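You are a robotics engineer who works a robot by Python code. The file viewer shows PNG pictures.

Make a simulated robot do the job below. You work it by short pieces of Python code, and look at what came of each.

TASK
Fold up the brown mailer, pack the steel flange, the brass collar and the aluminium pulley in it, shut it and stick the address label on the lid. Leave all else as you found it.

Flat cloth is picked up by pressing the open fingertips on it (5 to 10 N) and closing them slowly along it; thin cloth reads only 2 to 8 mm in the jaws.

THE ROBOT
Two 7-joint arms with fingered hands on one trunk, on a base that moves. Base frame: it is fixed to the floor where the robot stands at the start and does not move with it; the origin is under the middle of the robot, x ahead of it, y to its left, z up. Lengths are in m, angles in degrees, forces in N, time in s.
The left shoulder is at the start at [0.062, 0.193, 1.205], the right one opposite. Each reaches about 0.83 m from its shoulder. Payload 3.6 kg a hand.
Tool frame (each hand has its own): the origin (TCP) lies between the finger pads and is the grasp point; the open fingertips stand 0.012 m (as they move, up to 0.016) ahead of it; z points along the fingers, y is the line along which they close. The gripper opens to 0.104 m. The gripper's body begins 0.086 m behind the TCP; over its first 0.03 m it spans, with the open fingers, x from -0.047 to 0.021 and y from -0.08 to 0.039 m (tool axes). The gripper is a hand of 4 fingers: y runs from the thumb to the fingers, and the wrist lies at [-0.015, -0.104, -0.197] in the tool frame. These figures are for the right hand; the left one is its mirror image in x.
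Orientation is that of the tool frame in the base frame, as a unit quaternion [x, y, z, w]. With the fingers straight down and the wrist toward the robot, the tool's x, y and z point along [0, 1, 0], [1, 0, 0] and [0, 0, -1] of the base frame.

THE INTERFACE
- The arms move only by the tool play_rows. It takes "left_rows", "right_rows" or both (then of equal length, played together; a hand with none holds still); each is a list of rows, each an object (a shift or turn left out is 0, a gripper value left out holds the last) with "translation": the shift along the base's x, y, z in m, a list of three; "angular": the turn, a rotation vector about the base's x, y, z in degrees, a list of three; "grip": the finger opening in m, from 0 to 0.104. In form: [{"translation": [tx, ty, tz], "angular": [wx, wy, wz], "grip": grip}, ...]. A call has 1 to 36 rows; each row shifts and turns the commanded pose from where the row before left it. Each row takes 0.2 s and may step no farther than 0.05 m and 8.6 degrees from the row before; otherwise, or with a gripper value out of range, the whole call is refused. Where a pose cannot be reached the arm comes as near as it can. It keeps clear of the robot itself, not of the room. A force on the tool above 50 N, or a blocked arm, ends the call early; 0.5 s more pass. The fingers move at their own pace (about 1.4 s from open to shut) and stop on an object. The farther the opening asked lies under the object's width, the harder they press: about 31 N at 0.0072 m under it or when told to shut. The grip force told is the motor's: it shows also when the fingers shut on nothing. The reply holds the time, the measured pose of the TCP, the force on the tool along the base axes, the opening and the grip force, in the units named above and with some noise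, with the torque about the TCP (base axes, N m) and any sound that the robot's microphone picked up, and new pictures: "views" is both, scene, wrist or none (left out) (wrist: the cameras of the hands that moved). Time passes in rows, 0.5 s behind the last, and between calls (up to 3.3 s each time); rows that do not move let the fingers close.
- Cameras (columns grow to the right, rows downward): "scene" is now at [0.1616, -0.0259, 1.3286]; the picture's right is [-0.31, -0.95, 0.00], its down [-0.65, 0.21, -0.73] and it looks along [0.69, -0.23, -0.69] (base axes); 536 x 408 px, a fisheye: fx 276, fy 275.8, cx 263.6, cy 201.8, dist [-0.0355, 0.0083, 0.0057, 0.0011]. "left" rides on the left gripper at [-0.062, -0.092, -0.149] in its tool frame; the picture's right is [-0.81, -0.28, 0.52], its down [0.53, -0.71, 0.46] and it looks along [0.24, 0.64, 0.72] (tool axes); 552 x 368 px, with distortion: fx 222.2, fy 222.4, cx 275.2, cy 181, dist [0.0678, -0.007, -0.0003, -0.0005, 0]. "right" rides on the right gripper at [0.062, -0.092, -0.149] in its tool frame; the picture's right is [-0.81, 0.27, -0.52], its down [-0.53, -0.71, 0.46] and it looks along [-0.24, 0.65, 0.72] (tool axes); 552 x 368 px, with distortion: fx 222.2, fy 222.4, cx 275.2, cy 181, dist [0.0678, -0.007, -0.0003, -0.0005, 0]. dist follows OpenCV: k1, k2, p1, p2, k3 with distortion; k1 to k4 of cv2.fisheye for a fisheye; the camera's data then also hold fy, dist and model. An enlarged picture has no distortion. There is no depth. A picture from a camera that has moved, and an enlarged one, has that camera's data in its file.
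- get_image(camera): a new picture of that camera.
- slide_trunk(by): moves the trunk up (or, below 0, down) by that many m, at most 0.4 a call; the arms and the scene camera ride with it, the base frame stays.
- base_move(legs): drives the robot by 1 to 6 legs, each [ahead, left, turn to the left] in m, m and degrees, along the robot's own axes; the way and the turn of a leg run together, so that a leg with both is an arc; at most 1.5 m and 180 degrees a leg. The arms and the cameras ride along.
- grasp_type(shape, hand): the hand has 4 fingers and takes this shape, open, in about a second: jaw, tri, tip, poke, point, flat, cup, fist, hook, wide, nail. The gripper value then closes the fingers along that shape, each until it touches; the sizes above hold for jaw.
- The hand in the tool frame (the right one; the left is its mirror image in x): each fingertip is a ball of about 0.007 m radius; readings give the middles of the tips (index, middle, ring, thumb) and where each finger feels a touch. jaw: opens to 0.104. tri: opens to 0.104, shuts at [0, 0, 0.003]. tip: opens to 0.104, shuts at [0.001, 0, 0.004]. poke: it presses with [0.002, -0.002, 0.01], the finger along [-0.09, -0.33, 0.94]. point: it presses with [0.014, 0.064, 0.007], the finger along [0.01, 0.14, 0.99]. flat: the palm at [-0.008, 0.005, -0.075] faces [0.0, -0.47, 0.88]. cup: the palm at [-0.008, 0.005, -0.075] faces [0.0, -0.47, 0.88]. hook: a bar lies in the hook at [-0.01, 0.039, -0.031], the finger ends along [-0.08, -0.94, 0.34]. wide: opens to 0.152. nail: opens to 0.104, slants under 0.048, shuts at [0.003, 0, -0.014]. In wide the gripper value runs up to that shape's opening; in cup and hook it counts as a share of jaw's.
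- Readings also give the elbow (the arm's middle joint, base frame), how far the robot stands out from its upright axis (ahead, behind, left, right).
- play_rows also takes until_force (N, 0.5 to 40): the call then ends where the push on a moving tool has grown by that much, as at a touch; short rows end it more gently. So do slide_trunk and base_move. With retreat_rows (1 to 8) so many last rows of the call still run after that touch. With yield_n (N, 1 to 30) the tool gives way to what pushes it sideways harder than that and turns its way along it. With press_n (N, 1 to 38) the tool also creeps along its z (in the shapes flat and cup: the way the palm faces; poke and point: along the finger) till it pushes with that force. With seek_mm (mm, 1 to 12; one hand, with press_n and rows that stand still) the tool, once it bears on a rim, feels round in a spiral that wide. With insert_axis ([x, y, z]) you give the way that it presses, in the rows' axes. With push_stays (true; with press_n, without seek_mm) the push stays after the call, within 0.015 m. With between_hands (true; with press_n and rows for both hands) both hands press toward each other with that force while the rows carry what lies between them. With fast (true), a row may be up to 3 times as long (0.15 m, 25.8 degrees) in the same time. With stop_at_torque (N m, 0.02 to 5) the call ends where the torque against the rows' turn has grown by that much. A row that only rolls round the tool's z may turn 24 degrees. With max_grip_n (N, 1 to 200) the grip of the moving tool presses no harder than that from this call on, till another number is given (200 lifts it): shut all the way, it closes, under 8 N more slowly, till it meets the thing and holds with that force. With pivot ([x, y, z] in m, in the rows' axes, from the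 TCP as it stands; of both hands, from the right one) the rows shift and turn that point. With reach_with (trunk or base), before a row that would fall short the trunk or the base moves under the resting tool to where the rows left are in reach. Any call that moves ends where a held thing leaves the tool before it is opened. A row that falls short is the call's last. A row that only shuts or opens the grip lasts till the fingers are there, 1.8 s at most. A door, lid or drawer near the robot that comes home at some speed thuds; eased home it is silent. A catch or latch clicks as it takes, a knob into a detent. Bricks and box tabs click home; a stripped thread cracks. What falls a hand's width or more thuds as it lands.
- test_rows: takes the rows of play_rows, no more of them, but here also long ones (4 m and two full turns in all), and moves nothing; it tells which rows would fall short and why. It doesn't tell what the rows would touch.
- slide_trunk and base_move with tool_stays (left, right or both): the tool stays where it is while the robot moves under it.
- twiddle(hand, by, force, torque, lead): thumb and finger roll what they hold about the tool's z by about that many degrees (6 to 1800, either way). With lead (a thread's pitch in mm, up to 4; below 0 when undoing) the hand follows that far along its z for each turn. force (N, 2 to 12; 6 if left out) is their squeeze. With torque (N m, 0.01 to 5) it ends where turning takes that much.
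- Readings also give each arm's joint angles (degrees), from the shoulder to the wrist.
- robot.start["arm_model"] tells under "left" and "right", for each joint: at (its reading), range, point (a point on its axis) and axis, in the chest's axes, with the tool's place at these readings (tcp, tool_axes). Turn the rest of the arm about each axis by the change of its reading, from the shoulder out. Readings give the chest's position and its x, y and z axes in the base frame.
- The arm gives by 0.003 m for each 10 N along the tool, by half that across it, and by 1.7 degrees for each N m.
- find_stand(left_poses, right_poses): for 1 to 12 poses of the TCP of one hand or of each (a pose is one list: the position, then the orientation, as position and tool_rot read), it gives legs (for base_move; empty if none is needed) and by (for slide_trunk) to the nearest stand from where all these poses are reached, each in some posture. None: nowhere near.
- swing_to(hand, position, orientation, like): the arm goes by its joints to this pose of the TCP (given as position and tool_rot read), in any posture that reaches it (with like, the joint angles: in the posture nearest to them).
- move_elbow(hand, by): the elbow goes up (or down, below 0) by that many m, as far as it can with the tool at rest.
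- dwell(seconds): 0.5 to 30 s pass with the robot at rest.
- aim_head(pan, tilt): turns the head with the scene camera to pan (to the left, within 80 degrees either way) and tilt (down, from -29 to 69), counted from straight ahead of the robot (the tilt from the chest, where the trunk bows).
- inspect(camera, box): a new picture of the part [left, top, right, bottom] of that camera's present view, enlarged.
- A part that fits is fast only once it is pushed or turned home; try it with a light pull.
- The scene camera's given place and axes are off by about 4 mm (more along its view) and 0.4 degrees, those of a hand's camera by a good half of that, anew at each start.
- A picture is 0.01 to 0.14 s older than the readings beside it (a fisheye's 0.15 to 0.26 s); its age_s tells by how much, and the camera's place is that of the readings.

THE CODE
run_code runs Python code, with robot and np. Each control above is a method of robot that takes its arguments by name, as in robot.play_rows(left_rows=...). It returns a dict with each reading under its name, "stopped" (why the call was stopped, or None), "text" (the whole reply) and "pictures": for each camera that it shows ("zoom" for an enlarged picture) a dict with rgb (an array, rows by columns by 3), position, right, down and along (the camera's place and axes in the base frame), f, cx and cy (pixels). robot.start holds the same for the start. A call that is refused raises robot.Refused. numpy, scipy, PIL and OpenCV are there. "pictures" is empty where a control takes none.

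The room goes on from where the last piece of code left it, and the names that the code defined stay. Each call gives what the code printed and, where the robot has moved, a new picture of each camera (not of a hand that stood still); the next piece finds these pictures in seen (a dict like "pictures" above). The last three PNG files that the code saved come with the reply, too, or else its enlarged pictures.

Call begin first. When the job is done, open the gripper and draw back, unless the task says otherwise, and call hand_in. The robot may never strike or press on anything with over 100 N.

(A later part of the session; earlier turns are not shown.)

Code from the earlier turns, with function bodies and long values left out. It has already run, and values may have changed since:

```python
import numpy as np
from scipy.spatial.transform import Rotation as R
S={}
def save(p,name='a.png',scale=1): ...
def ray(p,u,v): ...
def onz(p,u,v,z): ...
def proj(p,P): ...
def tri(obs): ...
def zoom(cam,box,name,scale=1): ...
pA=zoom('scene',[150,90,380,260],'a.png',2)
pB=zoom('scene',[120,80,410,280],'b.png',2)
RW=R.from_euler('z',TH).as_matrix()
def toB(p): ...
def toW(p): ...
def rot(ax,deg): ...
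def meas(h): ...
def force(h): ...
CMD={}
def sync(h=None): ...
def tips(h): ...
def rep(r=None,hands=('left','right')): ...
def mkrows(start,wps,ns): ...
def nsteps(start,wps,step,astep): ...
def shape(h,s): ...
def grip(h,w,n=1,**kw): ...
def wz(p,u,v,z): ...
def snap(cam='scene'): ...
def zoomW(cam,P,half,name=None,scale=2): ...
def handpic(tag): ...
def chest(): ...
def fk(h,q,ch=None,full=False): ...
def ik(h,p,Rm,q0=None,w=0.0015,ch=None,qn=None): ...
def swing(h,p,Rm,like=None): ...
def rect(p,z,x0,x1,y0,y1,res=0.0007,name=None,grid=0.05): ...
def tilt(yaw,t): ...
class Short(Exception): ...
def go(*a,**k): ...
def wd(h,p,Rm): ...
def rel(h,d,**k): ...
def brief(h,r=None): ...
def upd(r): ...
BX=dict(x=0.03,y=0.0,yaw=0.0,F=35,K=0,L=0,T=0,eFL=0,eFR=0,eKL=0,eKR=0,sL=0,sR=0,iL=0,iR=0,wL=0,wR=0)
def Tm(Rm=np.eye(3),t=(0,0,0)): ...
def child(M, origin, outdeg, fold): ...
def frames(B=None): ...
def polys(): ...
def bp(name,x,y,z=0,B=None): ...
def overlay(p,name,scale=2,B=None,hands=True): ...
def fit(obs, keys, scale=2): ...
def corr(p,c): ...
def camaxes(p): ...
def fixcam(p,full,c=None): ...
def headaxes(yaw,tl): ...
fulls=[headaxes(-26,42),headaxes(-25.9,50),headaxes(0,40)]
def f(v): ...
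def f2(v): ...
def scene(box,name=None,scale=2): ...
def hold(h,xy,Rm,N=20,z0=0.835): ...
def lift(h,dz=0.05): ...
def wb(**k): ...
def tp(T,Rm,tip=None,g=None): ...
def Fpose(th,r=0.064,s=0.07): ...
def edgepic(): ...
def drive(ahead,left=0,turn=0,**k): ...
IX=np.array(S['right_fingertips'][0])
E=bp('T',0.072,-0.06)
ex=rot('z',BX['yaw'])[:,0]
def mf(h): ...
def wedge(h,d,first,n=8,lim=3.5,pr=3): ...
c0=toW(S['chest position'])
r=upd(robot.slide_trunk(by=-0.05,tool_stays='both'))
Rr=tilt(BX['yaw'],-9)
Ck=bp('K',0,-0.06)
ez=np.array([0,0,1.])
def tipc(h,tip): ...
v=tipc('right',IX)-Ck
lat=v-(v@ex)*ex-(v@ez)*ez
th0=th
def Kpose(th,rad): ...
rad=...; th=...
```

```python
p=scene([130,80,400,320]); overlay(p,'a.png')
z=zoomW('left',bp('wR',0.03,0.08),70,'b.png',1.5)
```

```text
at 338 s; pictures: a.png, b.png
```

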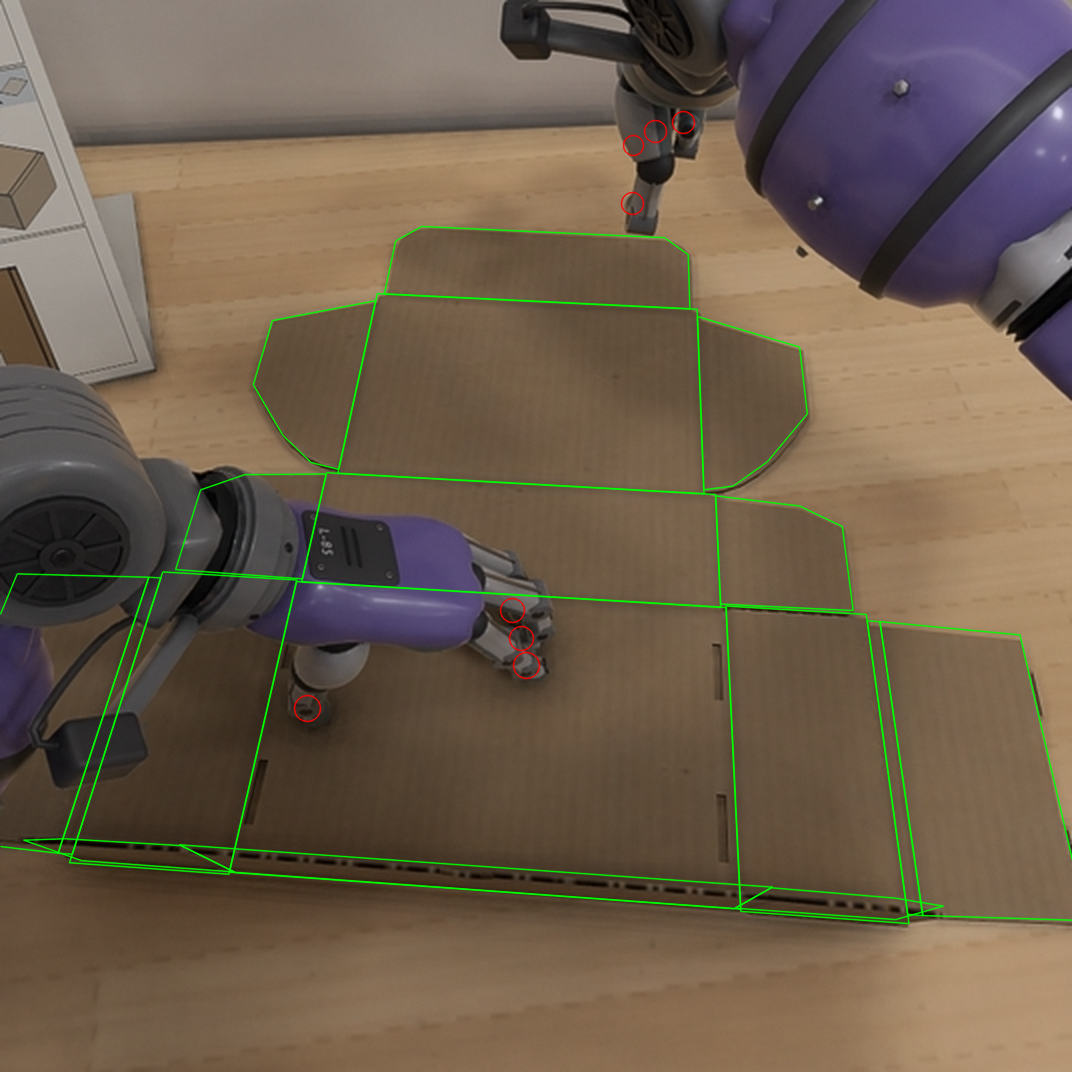

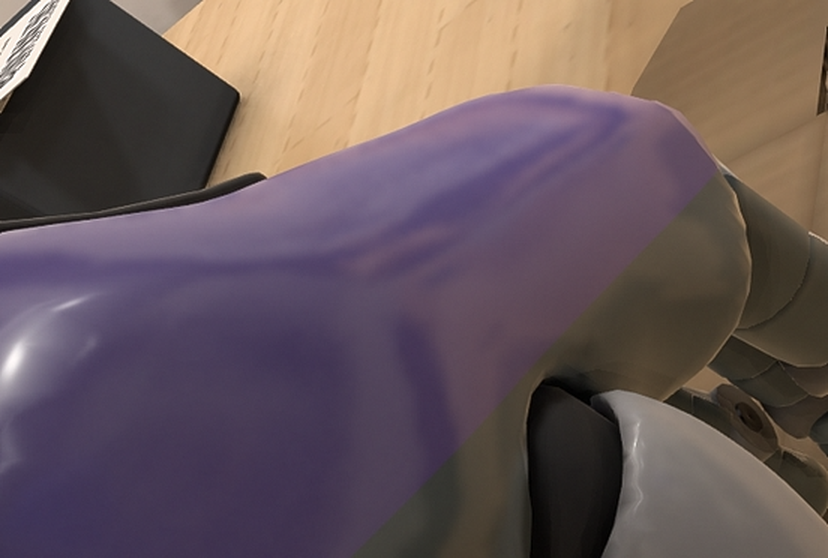

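```python
Rr=tilt(BX['yaw'],-10)
go(right=[tp(E+ex*0.016+[0,0,0.05],Rr,IX),tp(E+ex*0.014+[0,0,0.012],Rr,IX)],quiet=True)
rel('right',[0,0,-0.012],step=0.001,until_force=2,quiet=True)
wedge('right',-ex,0.005,lim=4.5)
th=0.0
def arcstep(h,C,e1,axis,th,dth,hr,N,nrows=6):
    # relative arc about a crease: C point, e1 flat outward direction, axis of turning; hr = share of the turn that the hand follows
    tm=np.radians(th+dth/2); radial=np.cos(tm)*e1+np.sin(tm)*ez
    tip=TIP[h]; T=tipc(h,tip); wps=[]
    for k in np.linspace(0,1,nrows+1)[1:]:
        Q=R.from_rotvec(axis*np.radians(dth*k)).as_matrix(); Q2=R.from_rotvec(axis*np.radians(dth*k*hr)).as_matrix()
        wps.append(tp(C+Q@(T-C),Q2@CMD[h][1],tip))
    r=go(**{h:wps},hold=2,quiet=True,press_n=N,insert_axis=(RW@-radial).tolist())
    t=np.radians(th+dth); F=mf(h); v=tipc(h,tip)-C
    print(th+dth,'r %.4f ang %.1f'%(np.hypot(v@e1,v@ez),np.degrees(np.arctan2(v@ez,v@e1))),'Fr %.1f Ft %.1f'%(F@(np.cos(t)*e1+np.sin(t)*ez),F@(-np.sin(t)*e1+np.cos(t)*ez)),S.get(h+'_touch'))
    return th+dth
TIP={'right':IX}
axK=np.cross(ex,ez)
for dth in (2,4,5,5,6,7,8,8,8,8):
    th=arcstep('right',Ck,ex,axK,th,dth,0.55,6)
    if not S.get('right_touch'): break
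```

```text
STOPPED: stopped in row 10 (right hand): the force on the tool changed by as much as was asked; the commanded pose now lies on the row's line, as far along as the tool got
  | left_still pressing with: 20
  | left_touch: [-, [0.0073, 0.0628, 0.0108], -, [-0.0048, -0.0631, 0.0081]]
  | right_touch: [[0.0039, 0.0342, -0.0082], -, -, -]
  | stopped in row 10 (right hand): the force on the tool changed by as much as was asked; the commanded pose now lies on the row's line, as far along as the tool got
right p [ 0.2422 -0.0545  0.7985] err [0. 0. 0.] 0.0° F [-0.5 -0.1  1.9] w 0.0437 0.1 q [ 93   4 -53  41  33 -68  35]
right tips [[0.2684, -0.0556, 0.8076], [0.2101, -0.0517, 0.8197]] F [0.6 0.2 2.7] touch [[0.0048, 0.0276, -0.0064], None, None, None]
right tips [[0.2656, -0.0562, 0.8068], [0.2078, -0.0523, 0.8179]] F [ 1.  -0.2  3.4] touch [[0.004, 0.0314, -0.0074], None, None, None]
right tips [[0.2659, -0.0554, 0.8072], [0.2068, -0.0518, 0.8182]] F [ 2.1 -0.   2.7] touch [[0.0034, 0.0295, -0.0083], None, None, None]
right tips [[0.2658, -0.0555, 0.8072], [0.2053, -0.0511, 0.8188]] F [4.7 0.9 2. ] touch [[0.0007, 0.0272, -0.0072], None, None, None]
2.0 r 0.3083 ang 2.6 Fr 7.9 Ft -0.3 [[-0.0026, 0.0251, -0.0082], None, None, None]
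6.0 r 0.3085 ang 6.7 Fr 6.2 Ft -0.6 [[-0.0032, 0.0235, -0.0077], None, None, None]
11.0 r 0.3086 ang 11.9 Fr 4.8 Ft -0.8 [[-0.0034, 0.0254, -0.0075], None, None, None]
16.0 r 0.3068 ang 17.0 Fr 5.4 Ft -0.6 [[-0.0029, 0.0265, -0.0071], None, None, None]
22.0 r 0.3068 ang 22.8 Fr 5.8 Ft -0.4 [[-0.0025, 0.025, -0.0082], None, None, None]
29.0 r 0.3054 ang 30.0 Fr 3.9 Ft -0.5 [[-0.0029, 0.0243, -0.0076], None, None, None]
37.0 r 0.2878 ang 38.3 Fr -0.1 Ft -0.2 None
at 367 s; pictures: scene, right
```

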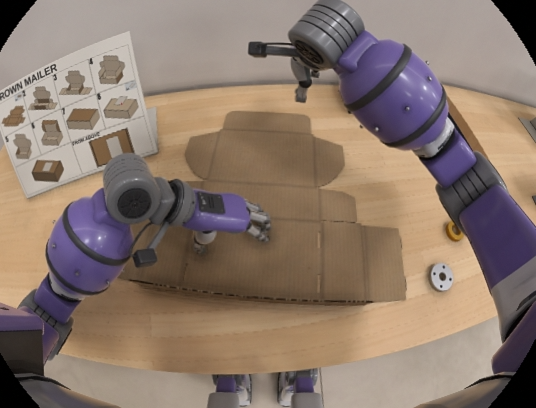

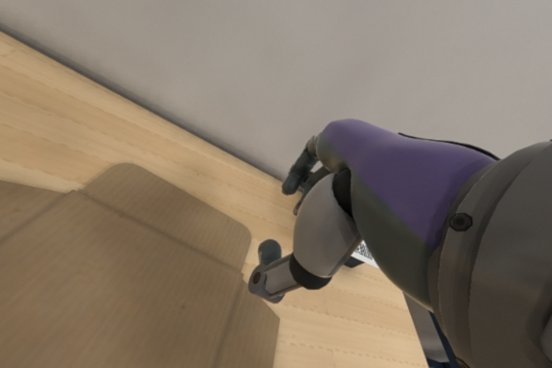

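```python
Rr=tilt(BX['yaw']+22,-6)
go(right=[tp(E+ex*0.016+[0,0,0.06],Rr,IX),tp(E+ex*0.014+[0,0,0.012],Rr,IX)],quiet=True)
rel('right',[0,0,-0.012],step=0.001,until_force=2,quiet=True)
wedge('right',-ex,0.005,lim=4.5,pr=4)
z=zoomW('right',tips('right')[0],50,'a.png',1.5)
th=0
for dth in (2,4):
    th=arcstep('right',Ck,ex,axK,th,dth,0.8,5)
    if not S.get('right_touch'): break
print(S['right_fingertips'])
z=zoomW('right',tips('right')[0],50,'b.png',1.5)
```

```text
STOPPED: stopped in row 10 (right hand): the force on the tool changed by as much as was asked; the commanded pose now lies on the row's line, as far along as the tool got
  | left_still pressing with: 20
  | left_touch: [-, [0.008, 0.0622, 0.0113], -, [-0.0035, -0.0629, 0.0082]]
  | right_touch: [[0.0054, 0.0259, -0.0065], -, -, -]
  | stopped in row 10 (right hand): the force on the tool changed by as much as was asked; the commanded pose now lies on the row's line, as far along as the tool got
right p [ 0.2466 -0.0657  0.7964] err [0. 0. 0.] 0.0° F [-0.1  0.2  3.1] w 0.0441 0.0 q [ 90  10 -50  46  42 -60   8]
right tips [[0.2714, -0.0543, 0.8061], [0.2145, -0.0732, 0.8131]] F [1.1 0.1 3.7] touch [[0.0051, 0.0279, -0.0063], None, None, None]
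right tips [[0.2689, -0.0543, 0.8075], [0.213, -0.0731, 0.8137]] F [1.1 0.1 4.2] touch [[0.0055, 0.0264, -0.006], None, None, None]
right tips [[0.2665, -0.0535, 0.8067], [0.2106, -0.0723, 0.813]] F [1.2 0.1 3.6] touch [[0.0051, 0.026, -0.0074], None, None, None]
right tips [[0.2653, -0.0541, 0.8075], [0.2094, -0.0723, 0.8153]] F [ 1.9 -0.1  4.4] touch [[0.0039, 0.0259, -0.0065], None, None, None]
right tips [[0.2646, -0.054, 0.8069], [0.2076, -0.0728, 0.8135]] F [ 3.5 -0.3  4.4] touch [[0.0045, 0.0265, -0.0068], None, None, None]
right tips [[0.2632, -0.0533, 0.8075], [0.206, -0.0725, 0.8149]] F [ 6.5 -0.8  3.9] touch [[0.0037, 0.0282, -0.0061], None, None, None]
2 r 0.3082 ang 2.6 Fr 5.8 Ft -0.1 [[0.0036, 0.0231, -0.0094], None, None, None]
6 r 0.3061 ang 6.7 Fr 2.7 Ft 0.1 [[0.003, 0.0269, -0.008], None, None, None]
[[0.0013, 0.0301, -0.0141], [-0.009, -0.0044, -0.0474], [-0.0248, -0.0069, -0.0557], [0.001, -0.0301, -0.0145]]
at 391 s; pictures: scene, right, a.png, b.png
```

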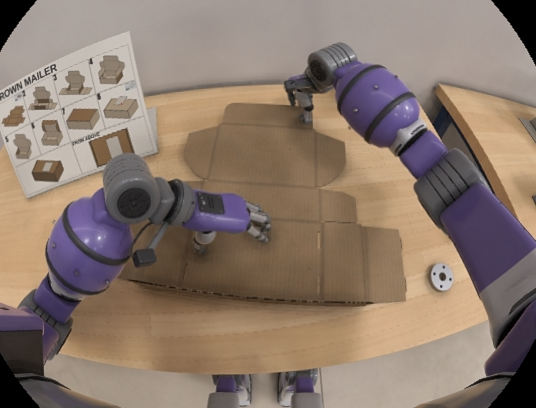

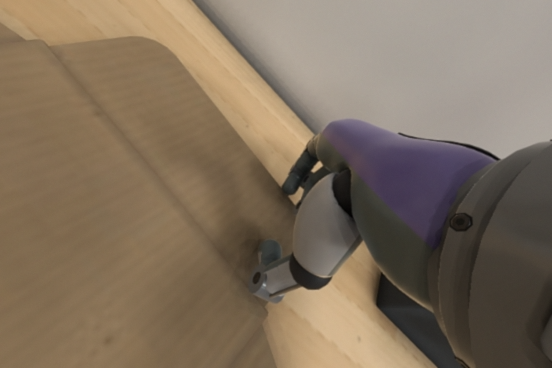

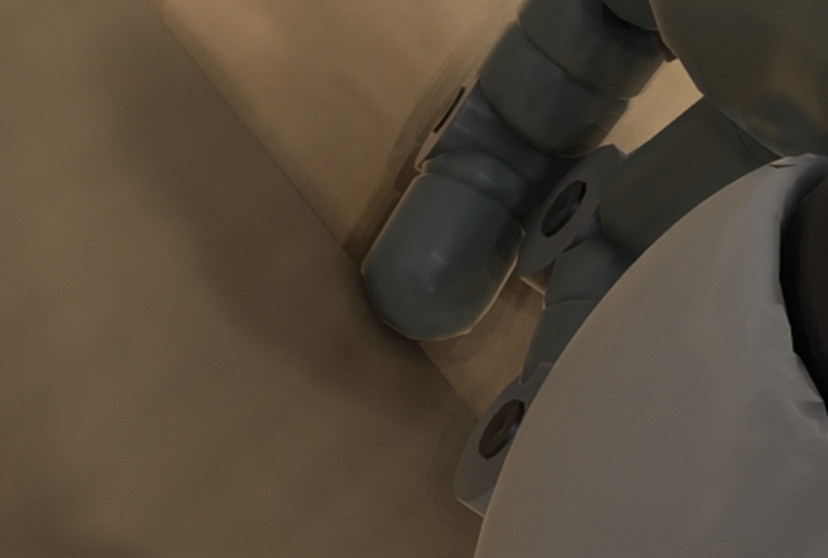

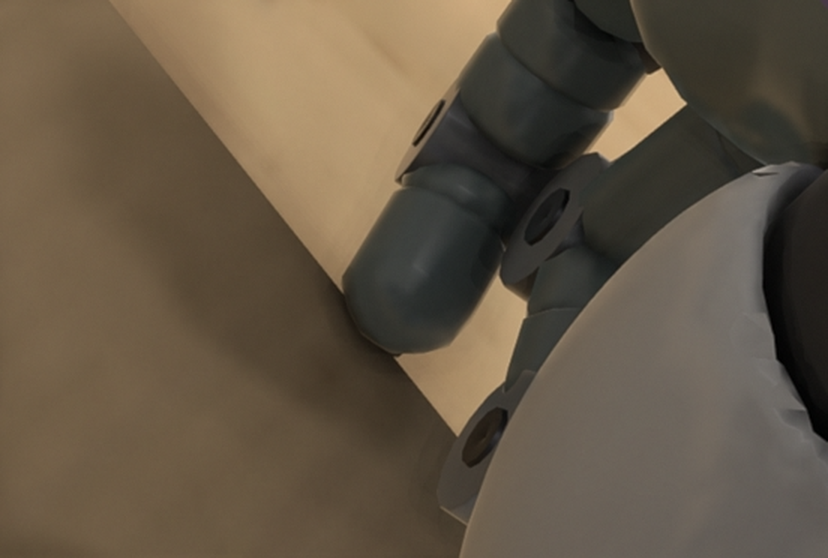

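```python
for dth in (4,4,5,5,5,5,5,5,6,6,6):
    th=arcstep('right',Ck,ex,axK,th,dth,0.95,6)
    if not S.get('right_touch'): break
```

```text
10 r 0.3054 ang 10.9 Fr 4.4 Ft -0.3 [[0.0027, 0.0255, -0.009], None, None, None]
14 r 0.3054 ang 14.6 Fr 5.0 Ft -0.2 [[0.0028, 0.0264, -0.0082], None, None, None]
19 r 0.3035 ang 19.9 Fr 4.7 Ft -0.5 [[0.0017, 0.025, -0.0088], None, None, None]
24 r 0.3020 ang 24.7 Fr 4.9 Ft -0.6 [[0.0024, 0.0262, -0.0076], None, None, None]
29 r 0.3015 ang 29.9 Fr 4.3 Ft -0.6 [[0.0019, 0.0247, -0.0089], None, None, None]
34 r 0.2979 ang 35.0 Fr 2.9 Ft -1.0 [[0.0022, 0.0248, -0.009], None, None, None]
39 r 0.2936 ang 39.9 Fr 3.2 Ft -0.7 [[0.0018, 0.0248, -0.0093], None, None, None]
44 r 0.2880 ang 45.3 Fr 2.7 Ft -0.1 [[0.0015, 0.0252, -0.0086], None, None, None]
50 r 0.2822 ang 51.2 Fr 2.1 Ft -0.7 [[0.0029, 0.0245, -0.008], None, None, None]
56 r 0.2756 ang 57.0 Fr 1.3 Ft -0.9 [[0.002, 0.0255, -0.0082], None, None, None]
62 r 0.2684 ang 63.3 Fr 1.3 Ft -0.5 [[0.0023, 0.0249, -0.0077], None, None, None]
at 419 s; pictures: scene, right
```

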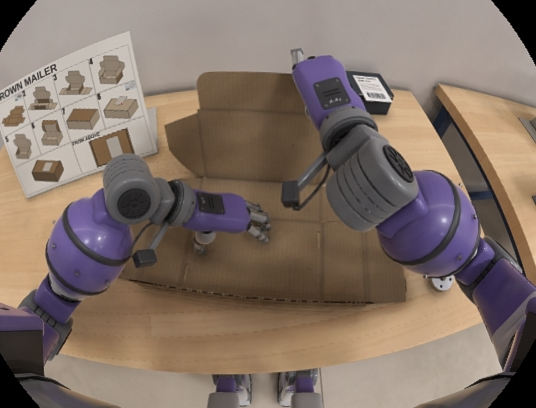

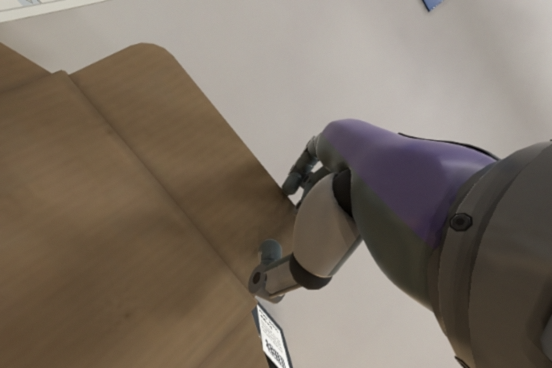

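```python
T=tipc('right',IX); Cl=bp('K',0.077,-0.06,0,wb(K=10)); print(T,Cl)
for k in range(8):
    Q=R.from_rotvec(axK*np.radians(-5)).as_matrix(); T=Cl+Q@(T-Cl)
    go(right=tp(T,Q@CMD['right'][1],IX),step=0.006,hold=2,quiet=True); brief('right')
    if not S.get('right_touch'): break
p=scene([110,50,400,320],'a.png')
```

```text
[ 0.0777 -0.0423  1.0424] [ 0.0331 -0.0396  0.8159]
right tips [[0.0964, -0.0427, 1.0367], [0.0568, -0.0618, 0.9972]] F [-0.1 -0.1  0. ] touch None
at 424 s; pictures: scene, right, a.png
```

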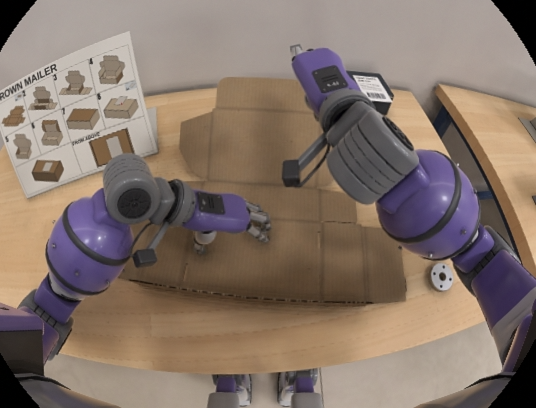

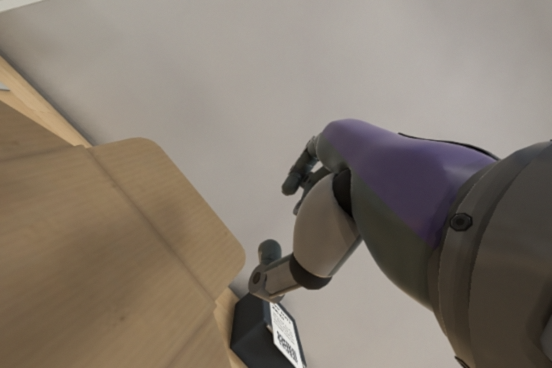

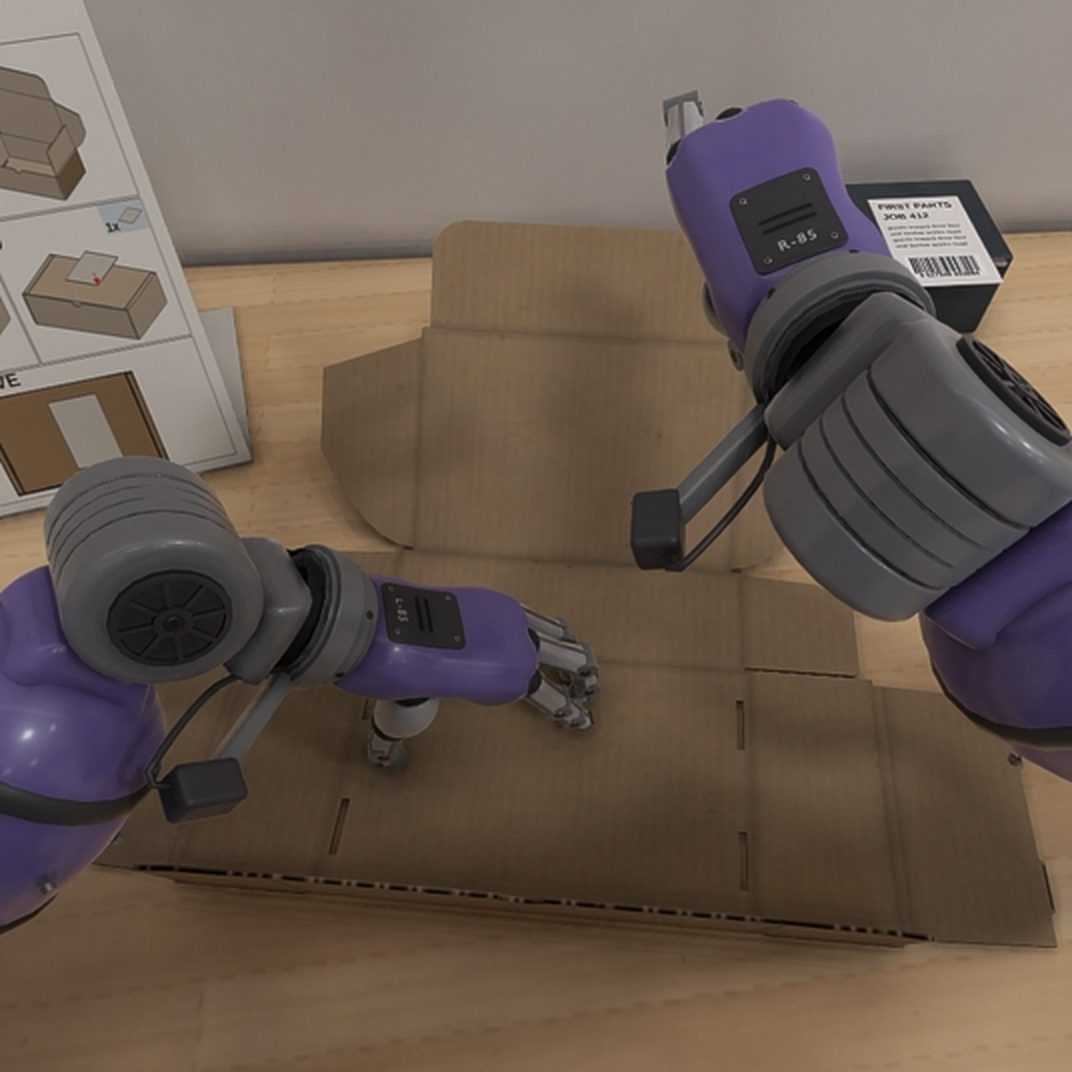

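```python
go(right=([0.02,-0.27,1.02],tilt(50,20)),quiet=True)
p=scene([110,50,400,320],'b.png')
BX.update(K=0,L=30,T=3)
overlay(p,'a.png')
def pinchR(M,phi=10,g=-1):
    # M: panel frame; hand comes from the side g (-1 right, +1 left), fingers on the panel's outer face
    e,y,n=M[:3,0],M[:3,1],M[:3,2]; f=np.radians(phi)
    z=-g*y*np.cos(f)+e*np.sin(f); yy=-n
    return np.array([np.cross(yy,z),yy,z]).T
q=np.array([50,30,0,80,90,-50,0.])
for K,L in [(0,30),(20,10),(40,0),(60,0),(80,0)]:
    B=wb(K=K,L=L); M=frames(B)['T']; P=bp('T',0.045,-0.085,-0.0015,B)
    q,e,a=ik('right',P,pinchR(M),q0=q); print(K,P,q.round(),round(e,4),round(a,1),round(wd('right',P,pinchR(M)),3))
```

```text
0 [ 0.206  -0.0757  0.9038] [ 63.  18. -11.  73.  74. -64.  85.] 0.0 0.0 0.517
20 [ 0.2014 -0.0754  0.9301] [ 63.  19. -11.  78.  73. -66.  90.] 0.0 0.0 0.504
40 [ 0.1679 -0.0732  0.9819] [ 57.  22.  -8.  94.  72. -64.  92.] 0.0 0.0 0.453
60 [ 0.0939 -0.0685  1.0437] [ 46.  22.  -2. 116.  71. -57.  86.] 0.0 0.0 0.368
80 [ 0.0032 -0.0627  1.0764] [ 30.  21.   5. 134.  75. -49.  69.] 0.0 0.0 0.291
at 430 s; pictures: scene, right, b.png, a.png
```

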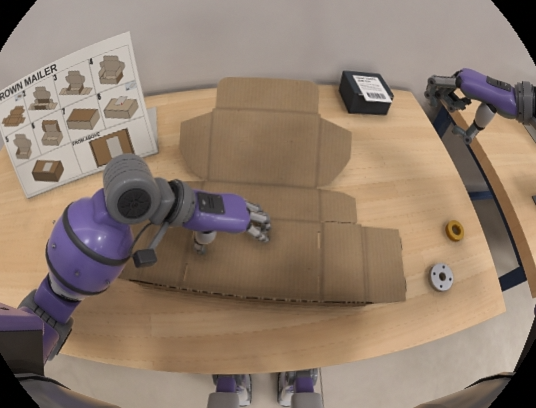

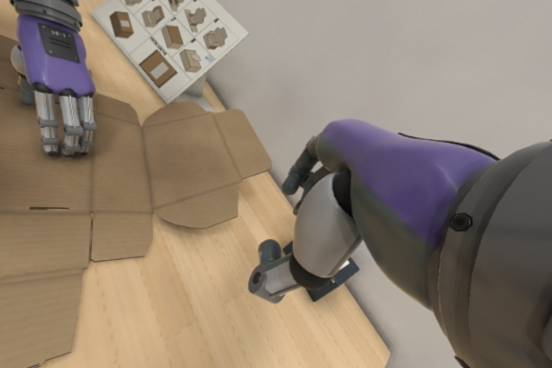

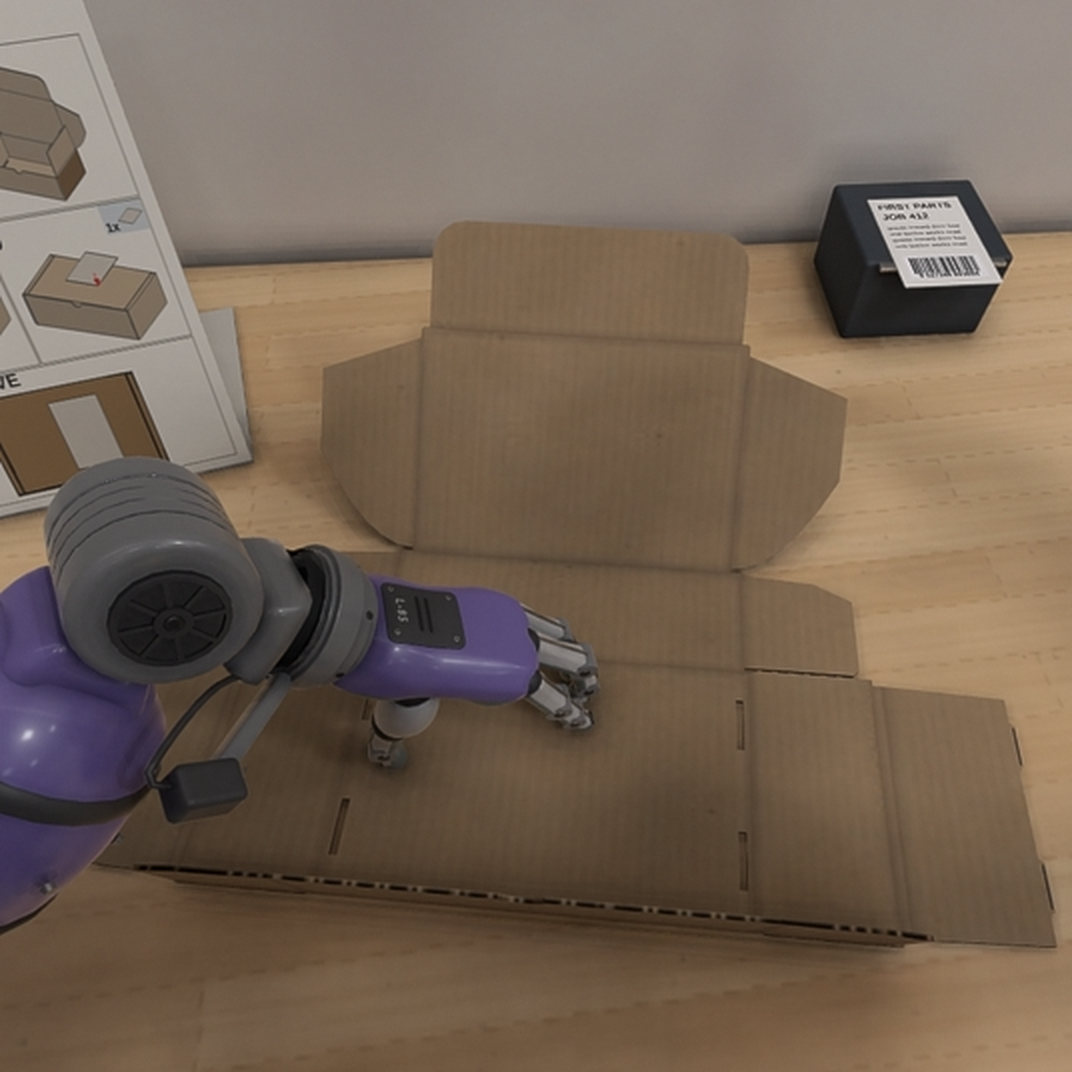

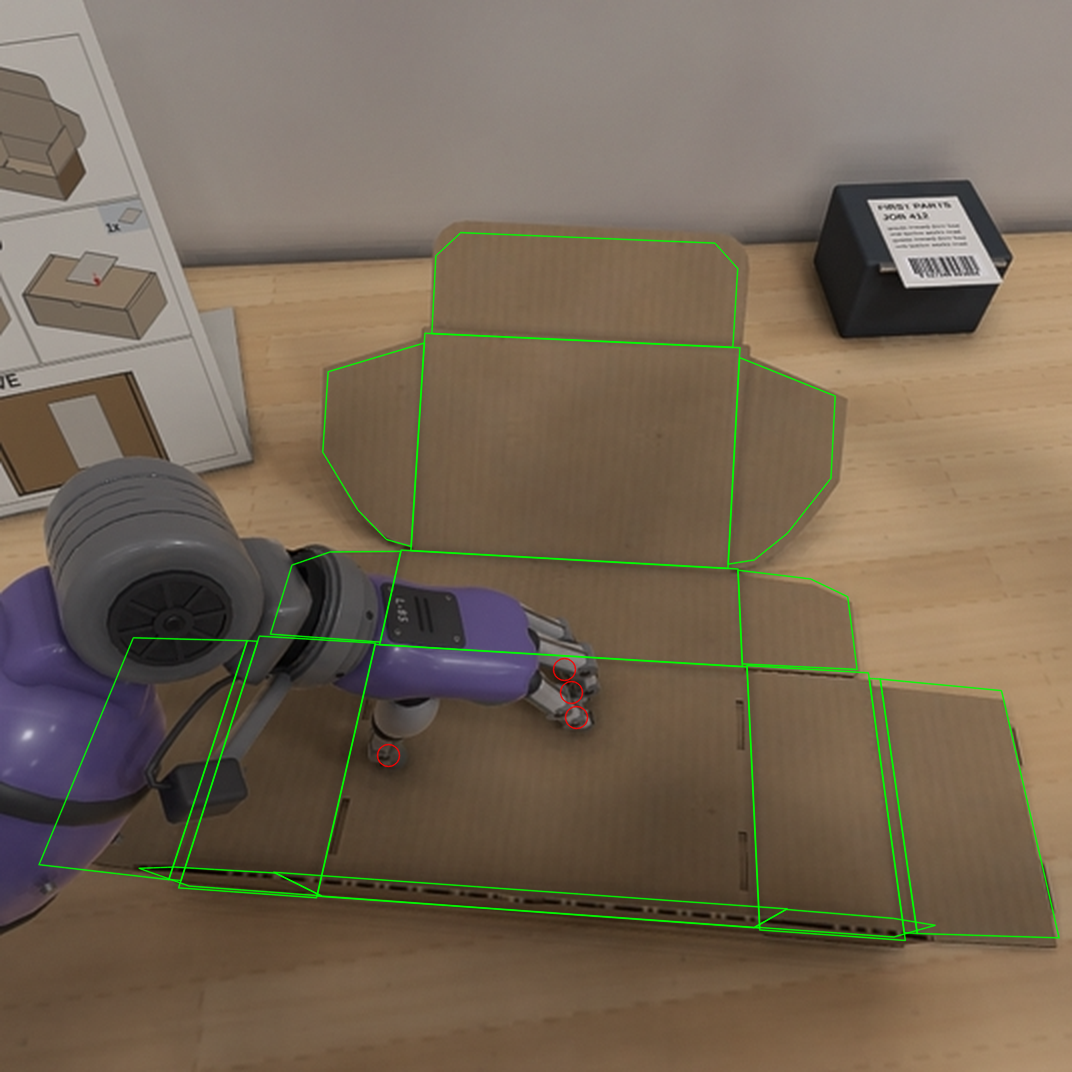

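```python
pr_=seen['right']
fit([(p,1055,946,'iR',0.076,-0.074),(p,1004,700,'iR',0.076,0.074),(p,747,669,'base',0.08,-0.122),(p,423,327,'L',0.156,0.112),(p,749,346,'L',0.156,-0.112),(p,847,400,'wR',0.068,0.125),(p,324,368,'wL',0.068,-0.125),(p,735,569,'L',0,-0.112),(p,412,548,'L',0,0.112),(pr_,474,434,'wR',0.068,0.125),(pr_,482,362,'L',0.156,-0.112)],['x','y','yaw','K','L'])
fa,fb=fixcam(pA,fulls[0]),fixcam(pB,fulls[1])
for n,o in dict(corner=((787,475),(757,449),(842,336)),labL=((833,421),(805,407),(905,287)),labR=((928,418),(893,405),(1003,282)),labBL=((801,352),(777,335),(867,199)),labBR=((885,351),(856,335),(958,195))).items():
    X,e=tri([(pp,(u+.5)/2-.5,(v+.5)/2-.5) for pp,(u,v) in zip((fa,fb,p),o)]); print(n,toW(X),np.round(e,4))
overlay(pr_,'a.png')
```

```text
{'x': -0.1188, 'y': 0.0315, 'yaw': -4.661, 'K': -3.1936, 'L': 43.541} res [ 1.  2. -1. -2. -0.  1. -2. -2.  2. -2.  1. -3. -1. -2. -6.  5.  2.  4.  1.  3.  2.  2.]
corner [ 0.2657 -0.2107  0.8088] [0.0023 0.0015 0.001 ]
labL [ 0.2352 -0.2325  0.879 ] [0.0013 0.0007 0.0007]
labR [ 0.2437 -0.3101  0.8772] [0.0015 0.0019 0.0016]
labBL [ 0.3443 -0.2242  0.8821] [0.0016 0.0013 0.0016]
labBR [ 0.3392 -0.2952  0.8872] [0.001  0.0028 0.0018]
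at 430 s; pictures: a.png
```

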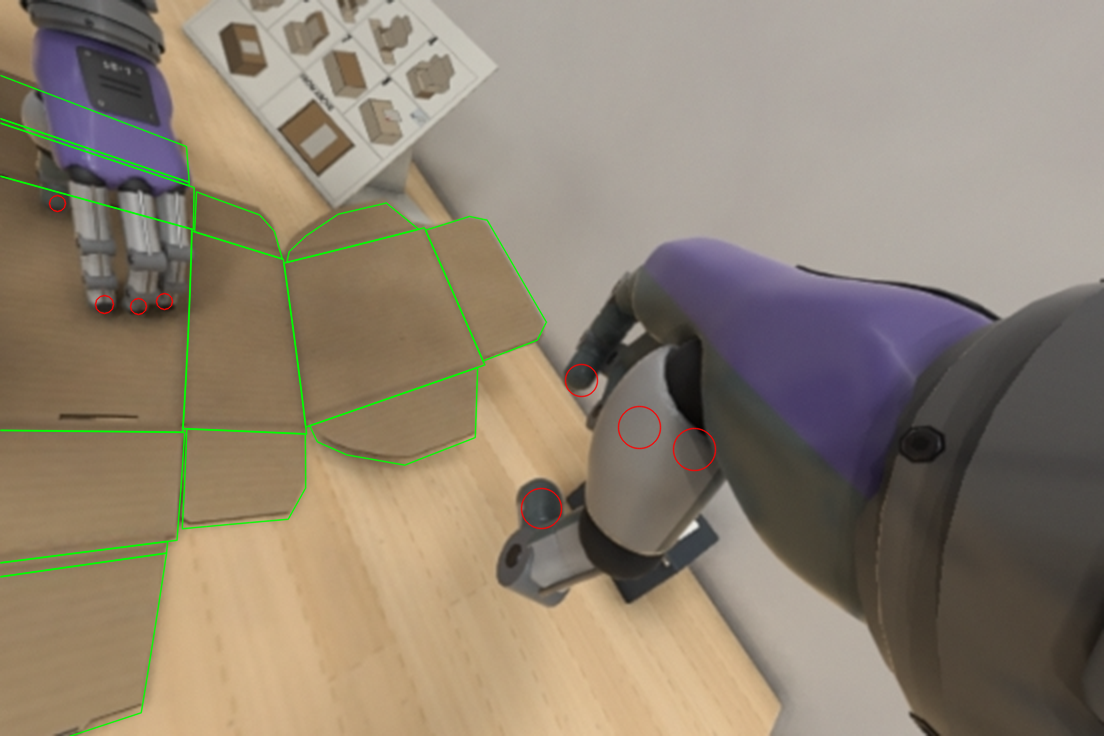

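```python
BX.update(K=0,L=39.5,T=2)
shape('right','jaw'); grip('right',0.05)
def Tpose(B,back=0,tx=0.045): 
    Rm=pinchR(frames(B)['T']); return (bp('T',tx,-0.085,-0.0015,B)-back*Rm[:,2],Rm)
w=Tpose(BX,0.06)
go(right=[(w[0]+[-0.03,-0.03,0.05],w[1]),w])
go(right=Tpose(BX),step=0.015)
z=zoomW('right',meas('right')[0],120,'b.png',1.5)
r=grip('right',0.0,max_grip_n=20); r=grip('right',0.0,n=3); rep(r,['right'])
```

```text
right jaw [[0.0058, 0.0558, 0.004], [-0.0105, 0.0518, 0.0041], [-0.0271, 0.054, 0.0023], [0.0025, -0.0586, 0.0021]] None
  | left_still pressing with: 20
  | left_touch: [-, [0.0081, 0.062, 0.0104], -, [-0.0047, -0.0633, 0.008]]
right p [ 0.1731 -0.1382  0.9248] err [ 0.3 -1.4  1.3] 0.6° F [-0.6  0.7 -0.1] w 0.0504 0.0 q [ 74  52 -56  83 125 -31  68]
  | left_still pressing with: 20
  | left_touch: [-, [0.0076, 0.0619, 0.011], -, [-0.0046, -0.0627, 0.0086]]
right p [ 0.1841 -0.0785  0.9312] err [-1.3  0.1  0.8] 0.5° F [0.2 0.4 0. ] w 0.0504 0.0 q [ 81  48 -65  85 118 -23  78]
  | left_mean force: [-1.42, 0.91, 19.72]
  | left_still pressing with: 20
  | left_touch: [-, [0.0078, 0.0619, 0.0104], -, [-0.004, -0.0632, 0.0078]]
  | right_mean force: [1.59, 0.48, 0.35]
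  | right_touch: [[0.0044, -0.0012, 0.0037], [-0.0097, -0.0015, 0.0035], [-0.0272, -0.0023, 0.0001], [-0.0002, -0.0036, 0.0035]]
right p [ 0.1853 -0.0781  0.9301] err [-0.1  0.4 -0.3] 0.6° F [ 0.6  0.1 -0.1] w 0.0 21.0 q [ 81  48 -65  85 118 -23  78]
at 448 s; pictures: scene, right, b.png
```

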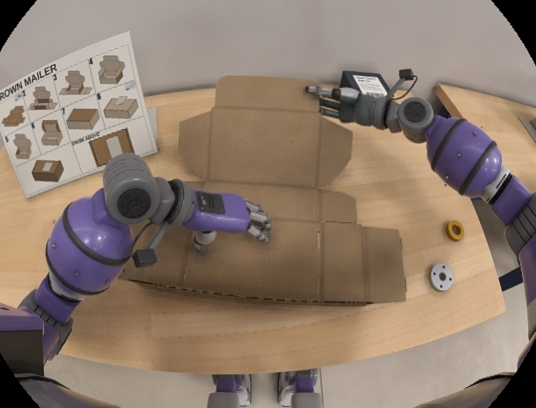

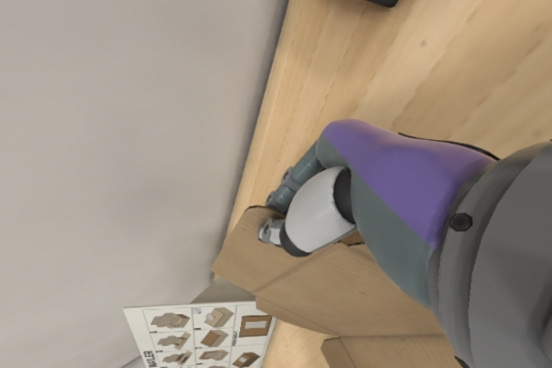

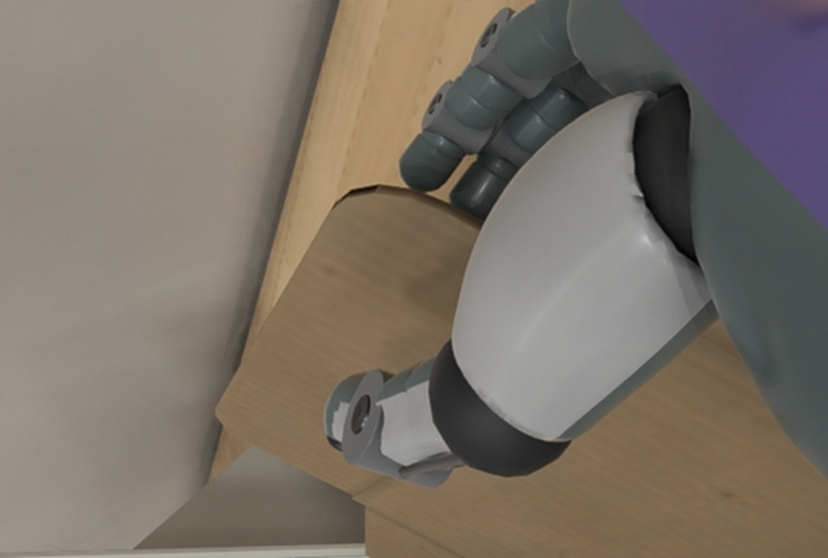

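```python
prev=np.array([0,39.5])
for K,L in [(10,30),(20,20),(30,12),(42,6),(55,5),(70,5),(85,5)]:
    wps=[Tpose(wb(K=k,L=l)) for k,l in np.linspace(prev,[K,L],5)[1:]]; prev=np.array([K,L])
    go(right=wps,hold=2,quiet=True); M=frames(wb(K=K,L=L))['T']; print(K,L,'F in panel axes',(M[:3,:3].T@mf('right')).round(1),S['right_touch'][3], 'left',mf('left').round(1))
p=scene([110,20,400,320]); overlay(p,'a.png',B=wb(K=85,L=5))
```

```text
10 30 F in panel axes [-4.5 -0.1 -0.7] [-0.0001, -0.0044, 0.0027] left [-2.1  1.8 20.1]
20 20 F in panel axes [-6.5  1.3 -0.4] [0.0008, -0.0039, 0.0029] left [-0.2 -1.9 18.9]
30 12 F in panel axes [-8.1  1.6 -1.2] [0.0, -0.0032, 0.003] left [ 1.5 -1.5 19.1]
42 6 F in panel axes [-9.4  2.9 -1.6] [-0.0005, -0.004, 0.0026] left [ 1.1 -0.7 19.2]
55 5 F in panel axes [-10.4   1.7  -0.8] [0.0017, -0.0046, 0.0026] left [ 2.5 -2.1 19.4]
70 5 F in panel axes [-11.9   1.1  -0.4] [0.0007, -0.0051, 0.0036] left [ 1.7 -1.9 19.6]
85 5 F in panel axes [-11.8   0.3  -0.5] [-0.0003, -0.0042, 0.0031] left [ 0.5 -2.3 20.2]
at 464 s; pictures: scene, right, a.png
```

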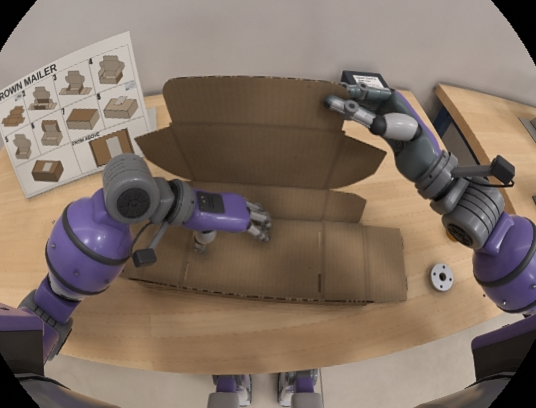

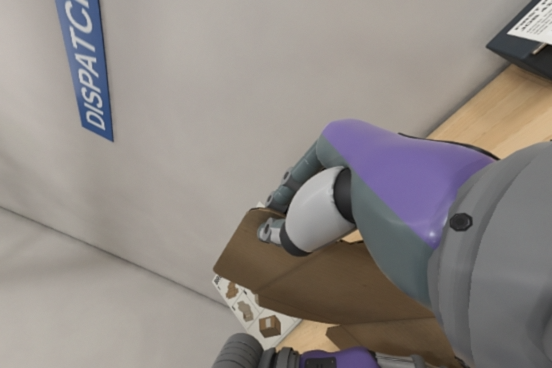

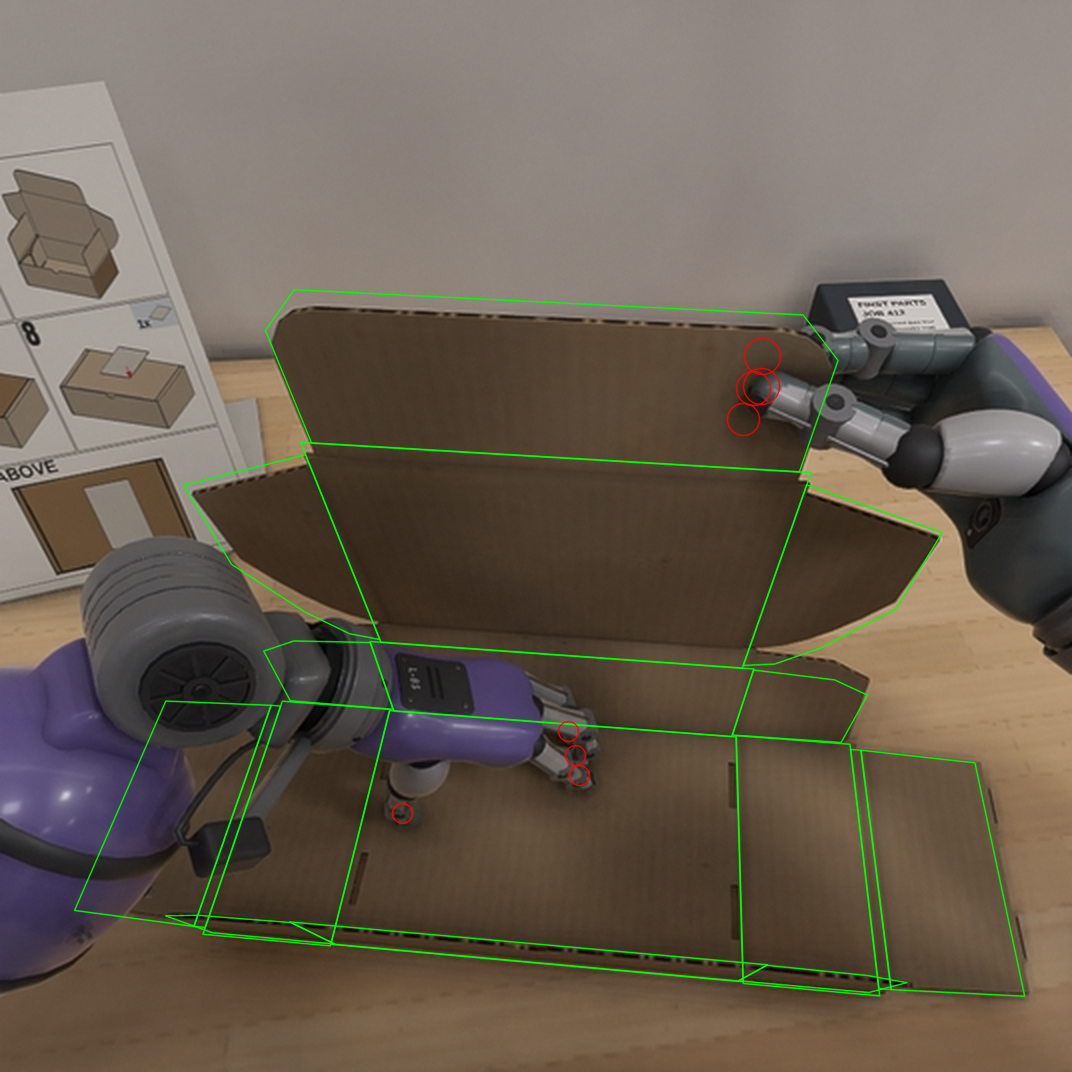

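```python
for K,L in [(72,20),(60,20),(50,18)]:
    wps=[Tpose(wb(K=k,L=l),tx=0.042) for k,l in np.linspace(prev,[K,L],4)[1:]]; prev=np.array([K,L])
    go(right=wps,hold=2,quiet=True); M=frames(wb(K=K,L=L))['T']; print(K,L,'F in panel axes',(M[:3,:3].T@mf('right')).round(1))
grip('right',0.09,n=2)
P,Rm=CMD['right']
go(right=(P-0.09*Rm[:,2],Rm),quiet=True)
go(right=(P-0.13*Rm[:,2]+[-0.03,0,-0.06],Rm),quiet=True)
p=scene([110,20,400,320],'b.png')
```

```text
72 20 F in panel axes [-2.6 -2.6 -0.6]
60 20 F in panel axes [-0.4 -2.4 -1.1]
50 18 F in panel axes [ 0.9 -2.4 -1. ]
at 479 s; pictures: scene, right, b.png
```

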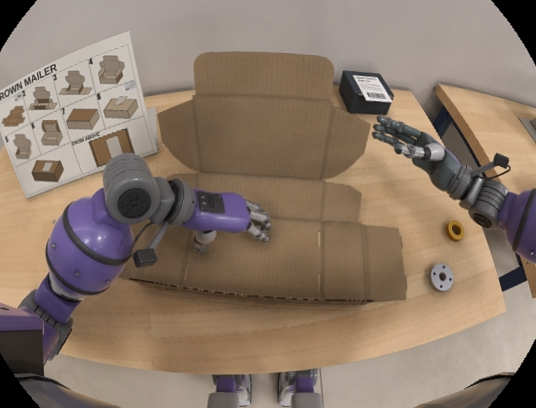

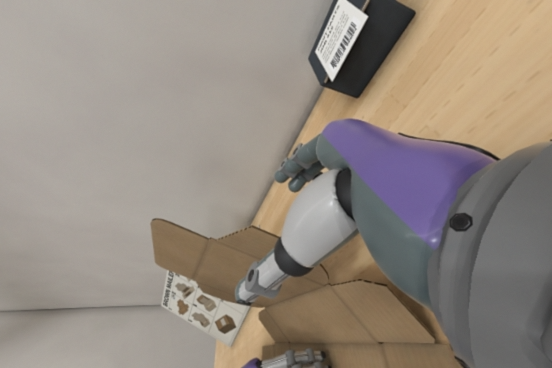

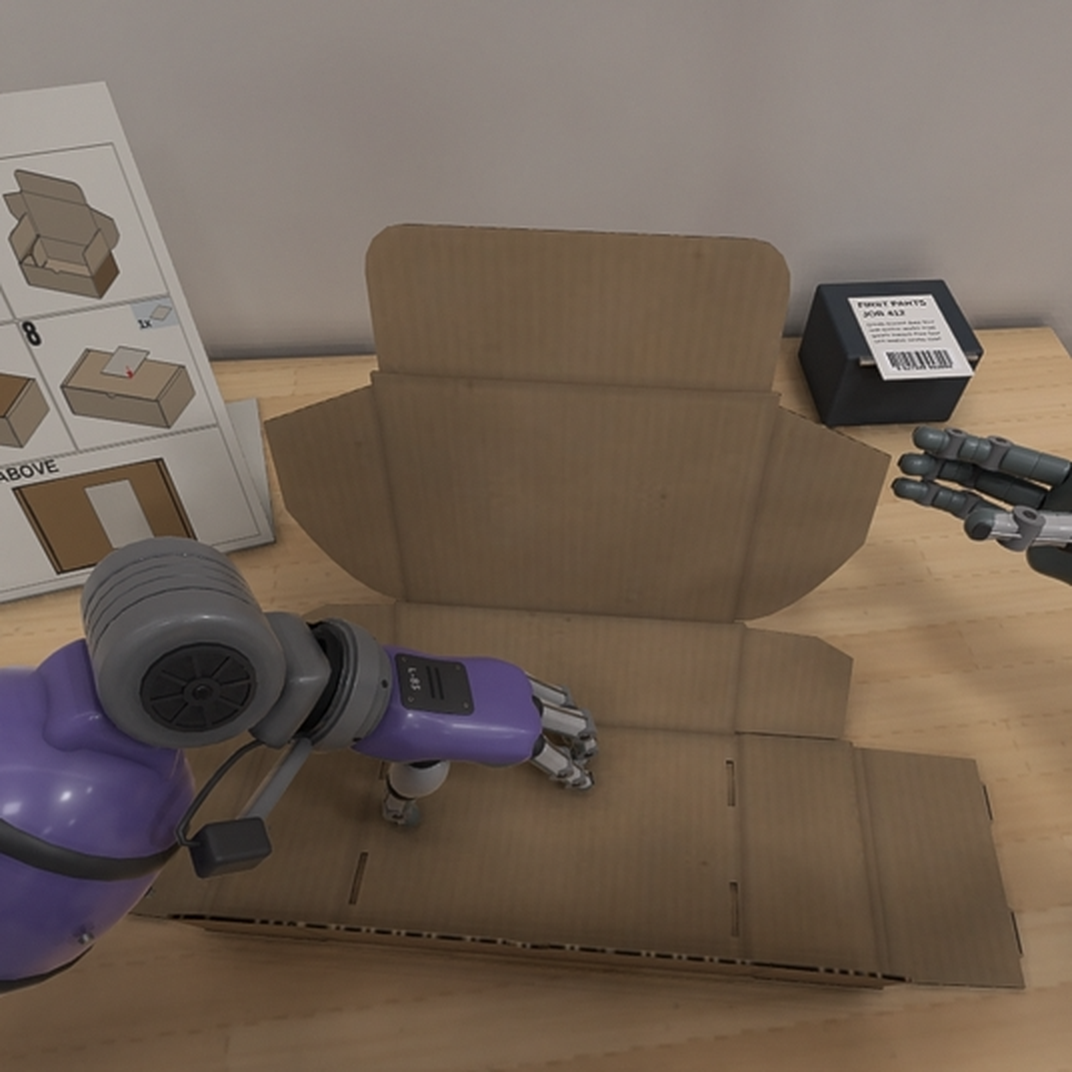

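```python
pr_=seen['right']
BX.update(K=35,L=20)
fit([(p,1025,988,'iR',0.076,-0.074),(p,976,760,'iR',0.076,0.074),(p,738,732,'base',0.08,-0.122),(p,372,372,'L',0.156,0.112),(p,779,393,'L',0.156,-0.112),(p,891,456,'wR',0.068,0.125),(p,264,422,'wL',0.068,-0.125),(p,737,621,'L',0,-0.112),(p,405,601,'L',0,0.112),(p,854,658,'eKR',0.074,0.059),(pr_,504,452,'wR',0.068,0.125),(pr_,722,560,'eKR',0.074,0.059)],['x','y','yaw','K','L'])
overlay(pr_,'a.png')
```

```text
{'x': -0.1149, 'y': 0.0308, 'yaw': -4.0332, 'K': 41.0334, 'L': 33.7067} res [-1. -5. -4. -7. -3. -3. -7. -3. -1. -4. -2. -6. -5. -4. -6. -3.  0. -2. -6. -6. -7.  2. 46.  7.]
at 479 s; pictures: a.png
```

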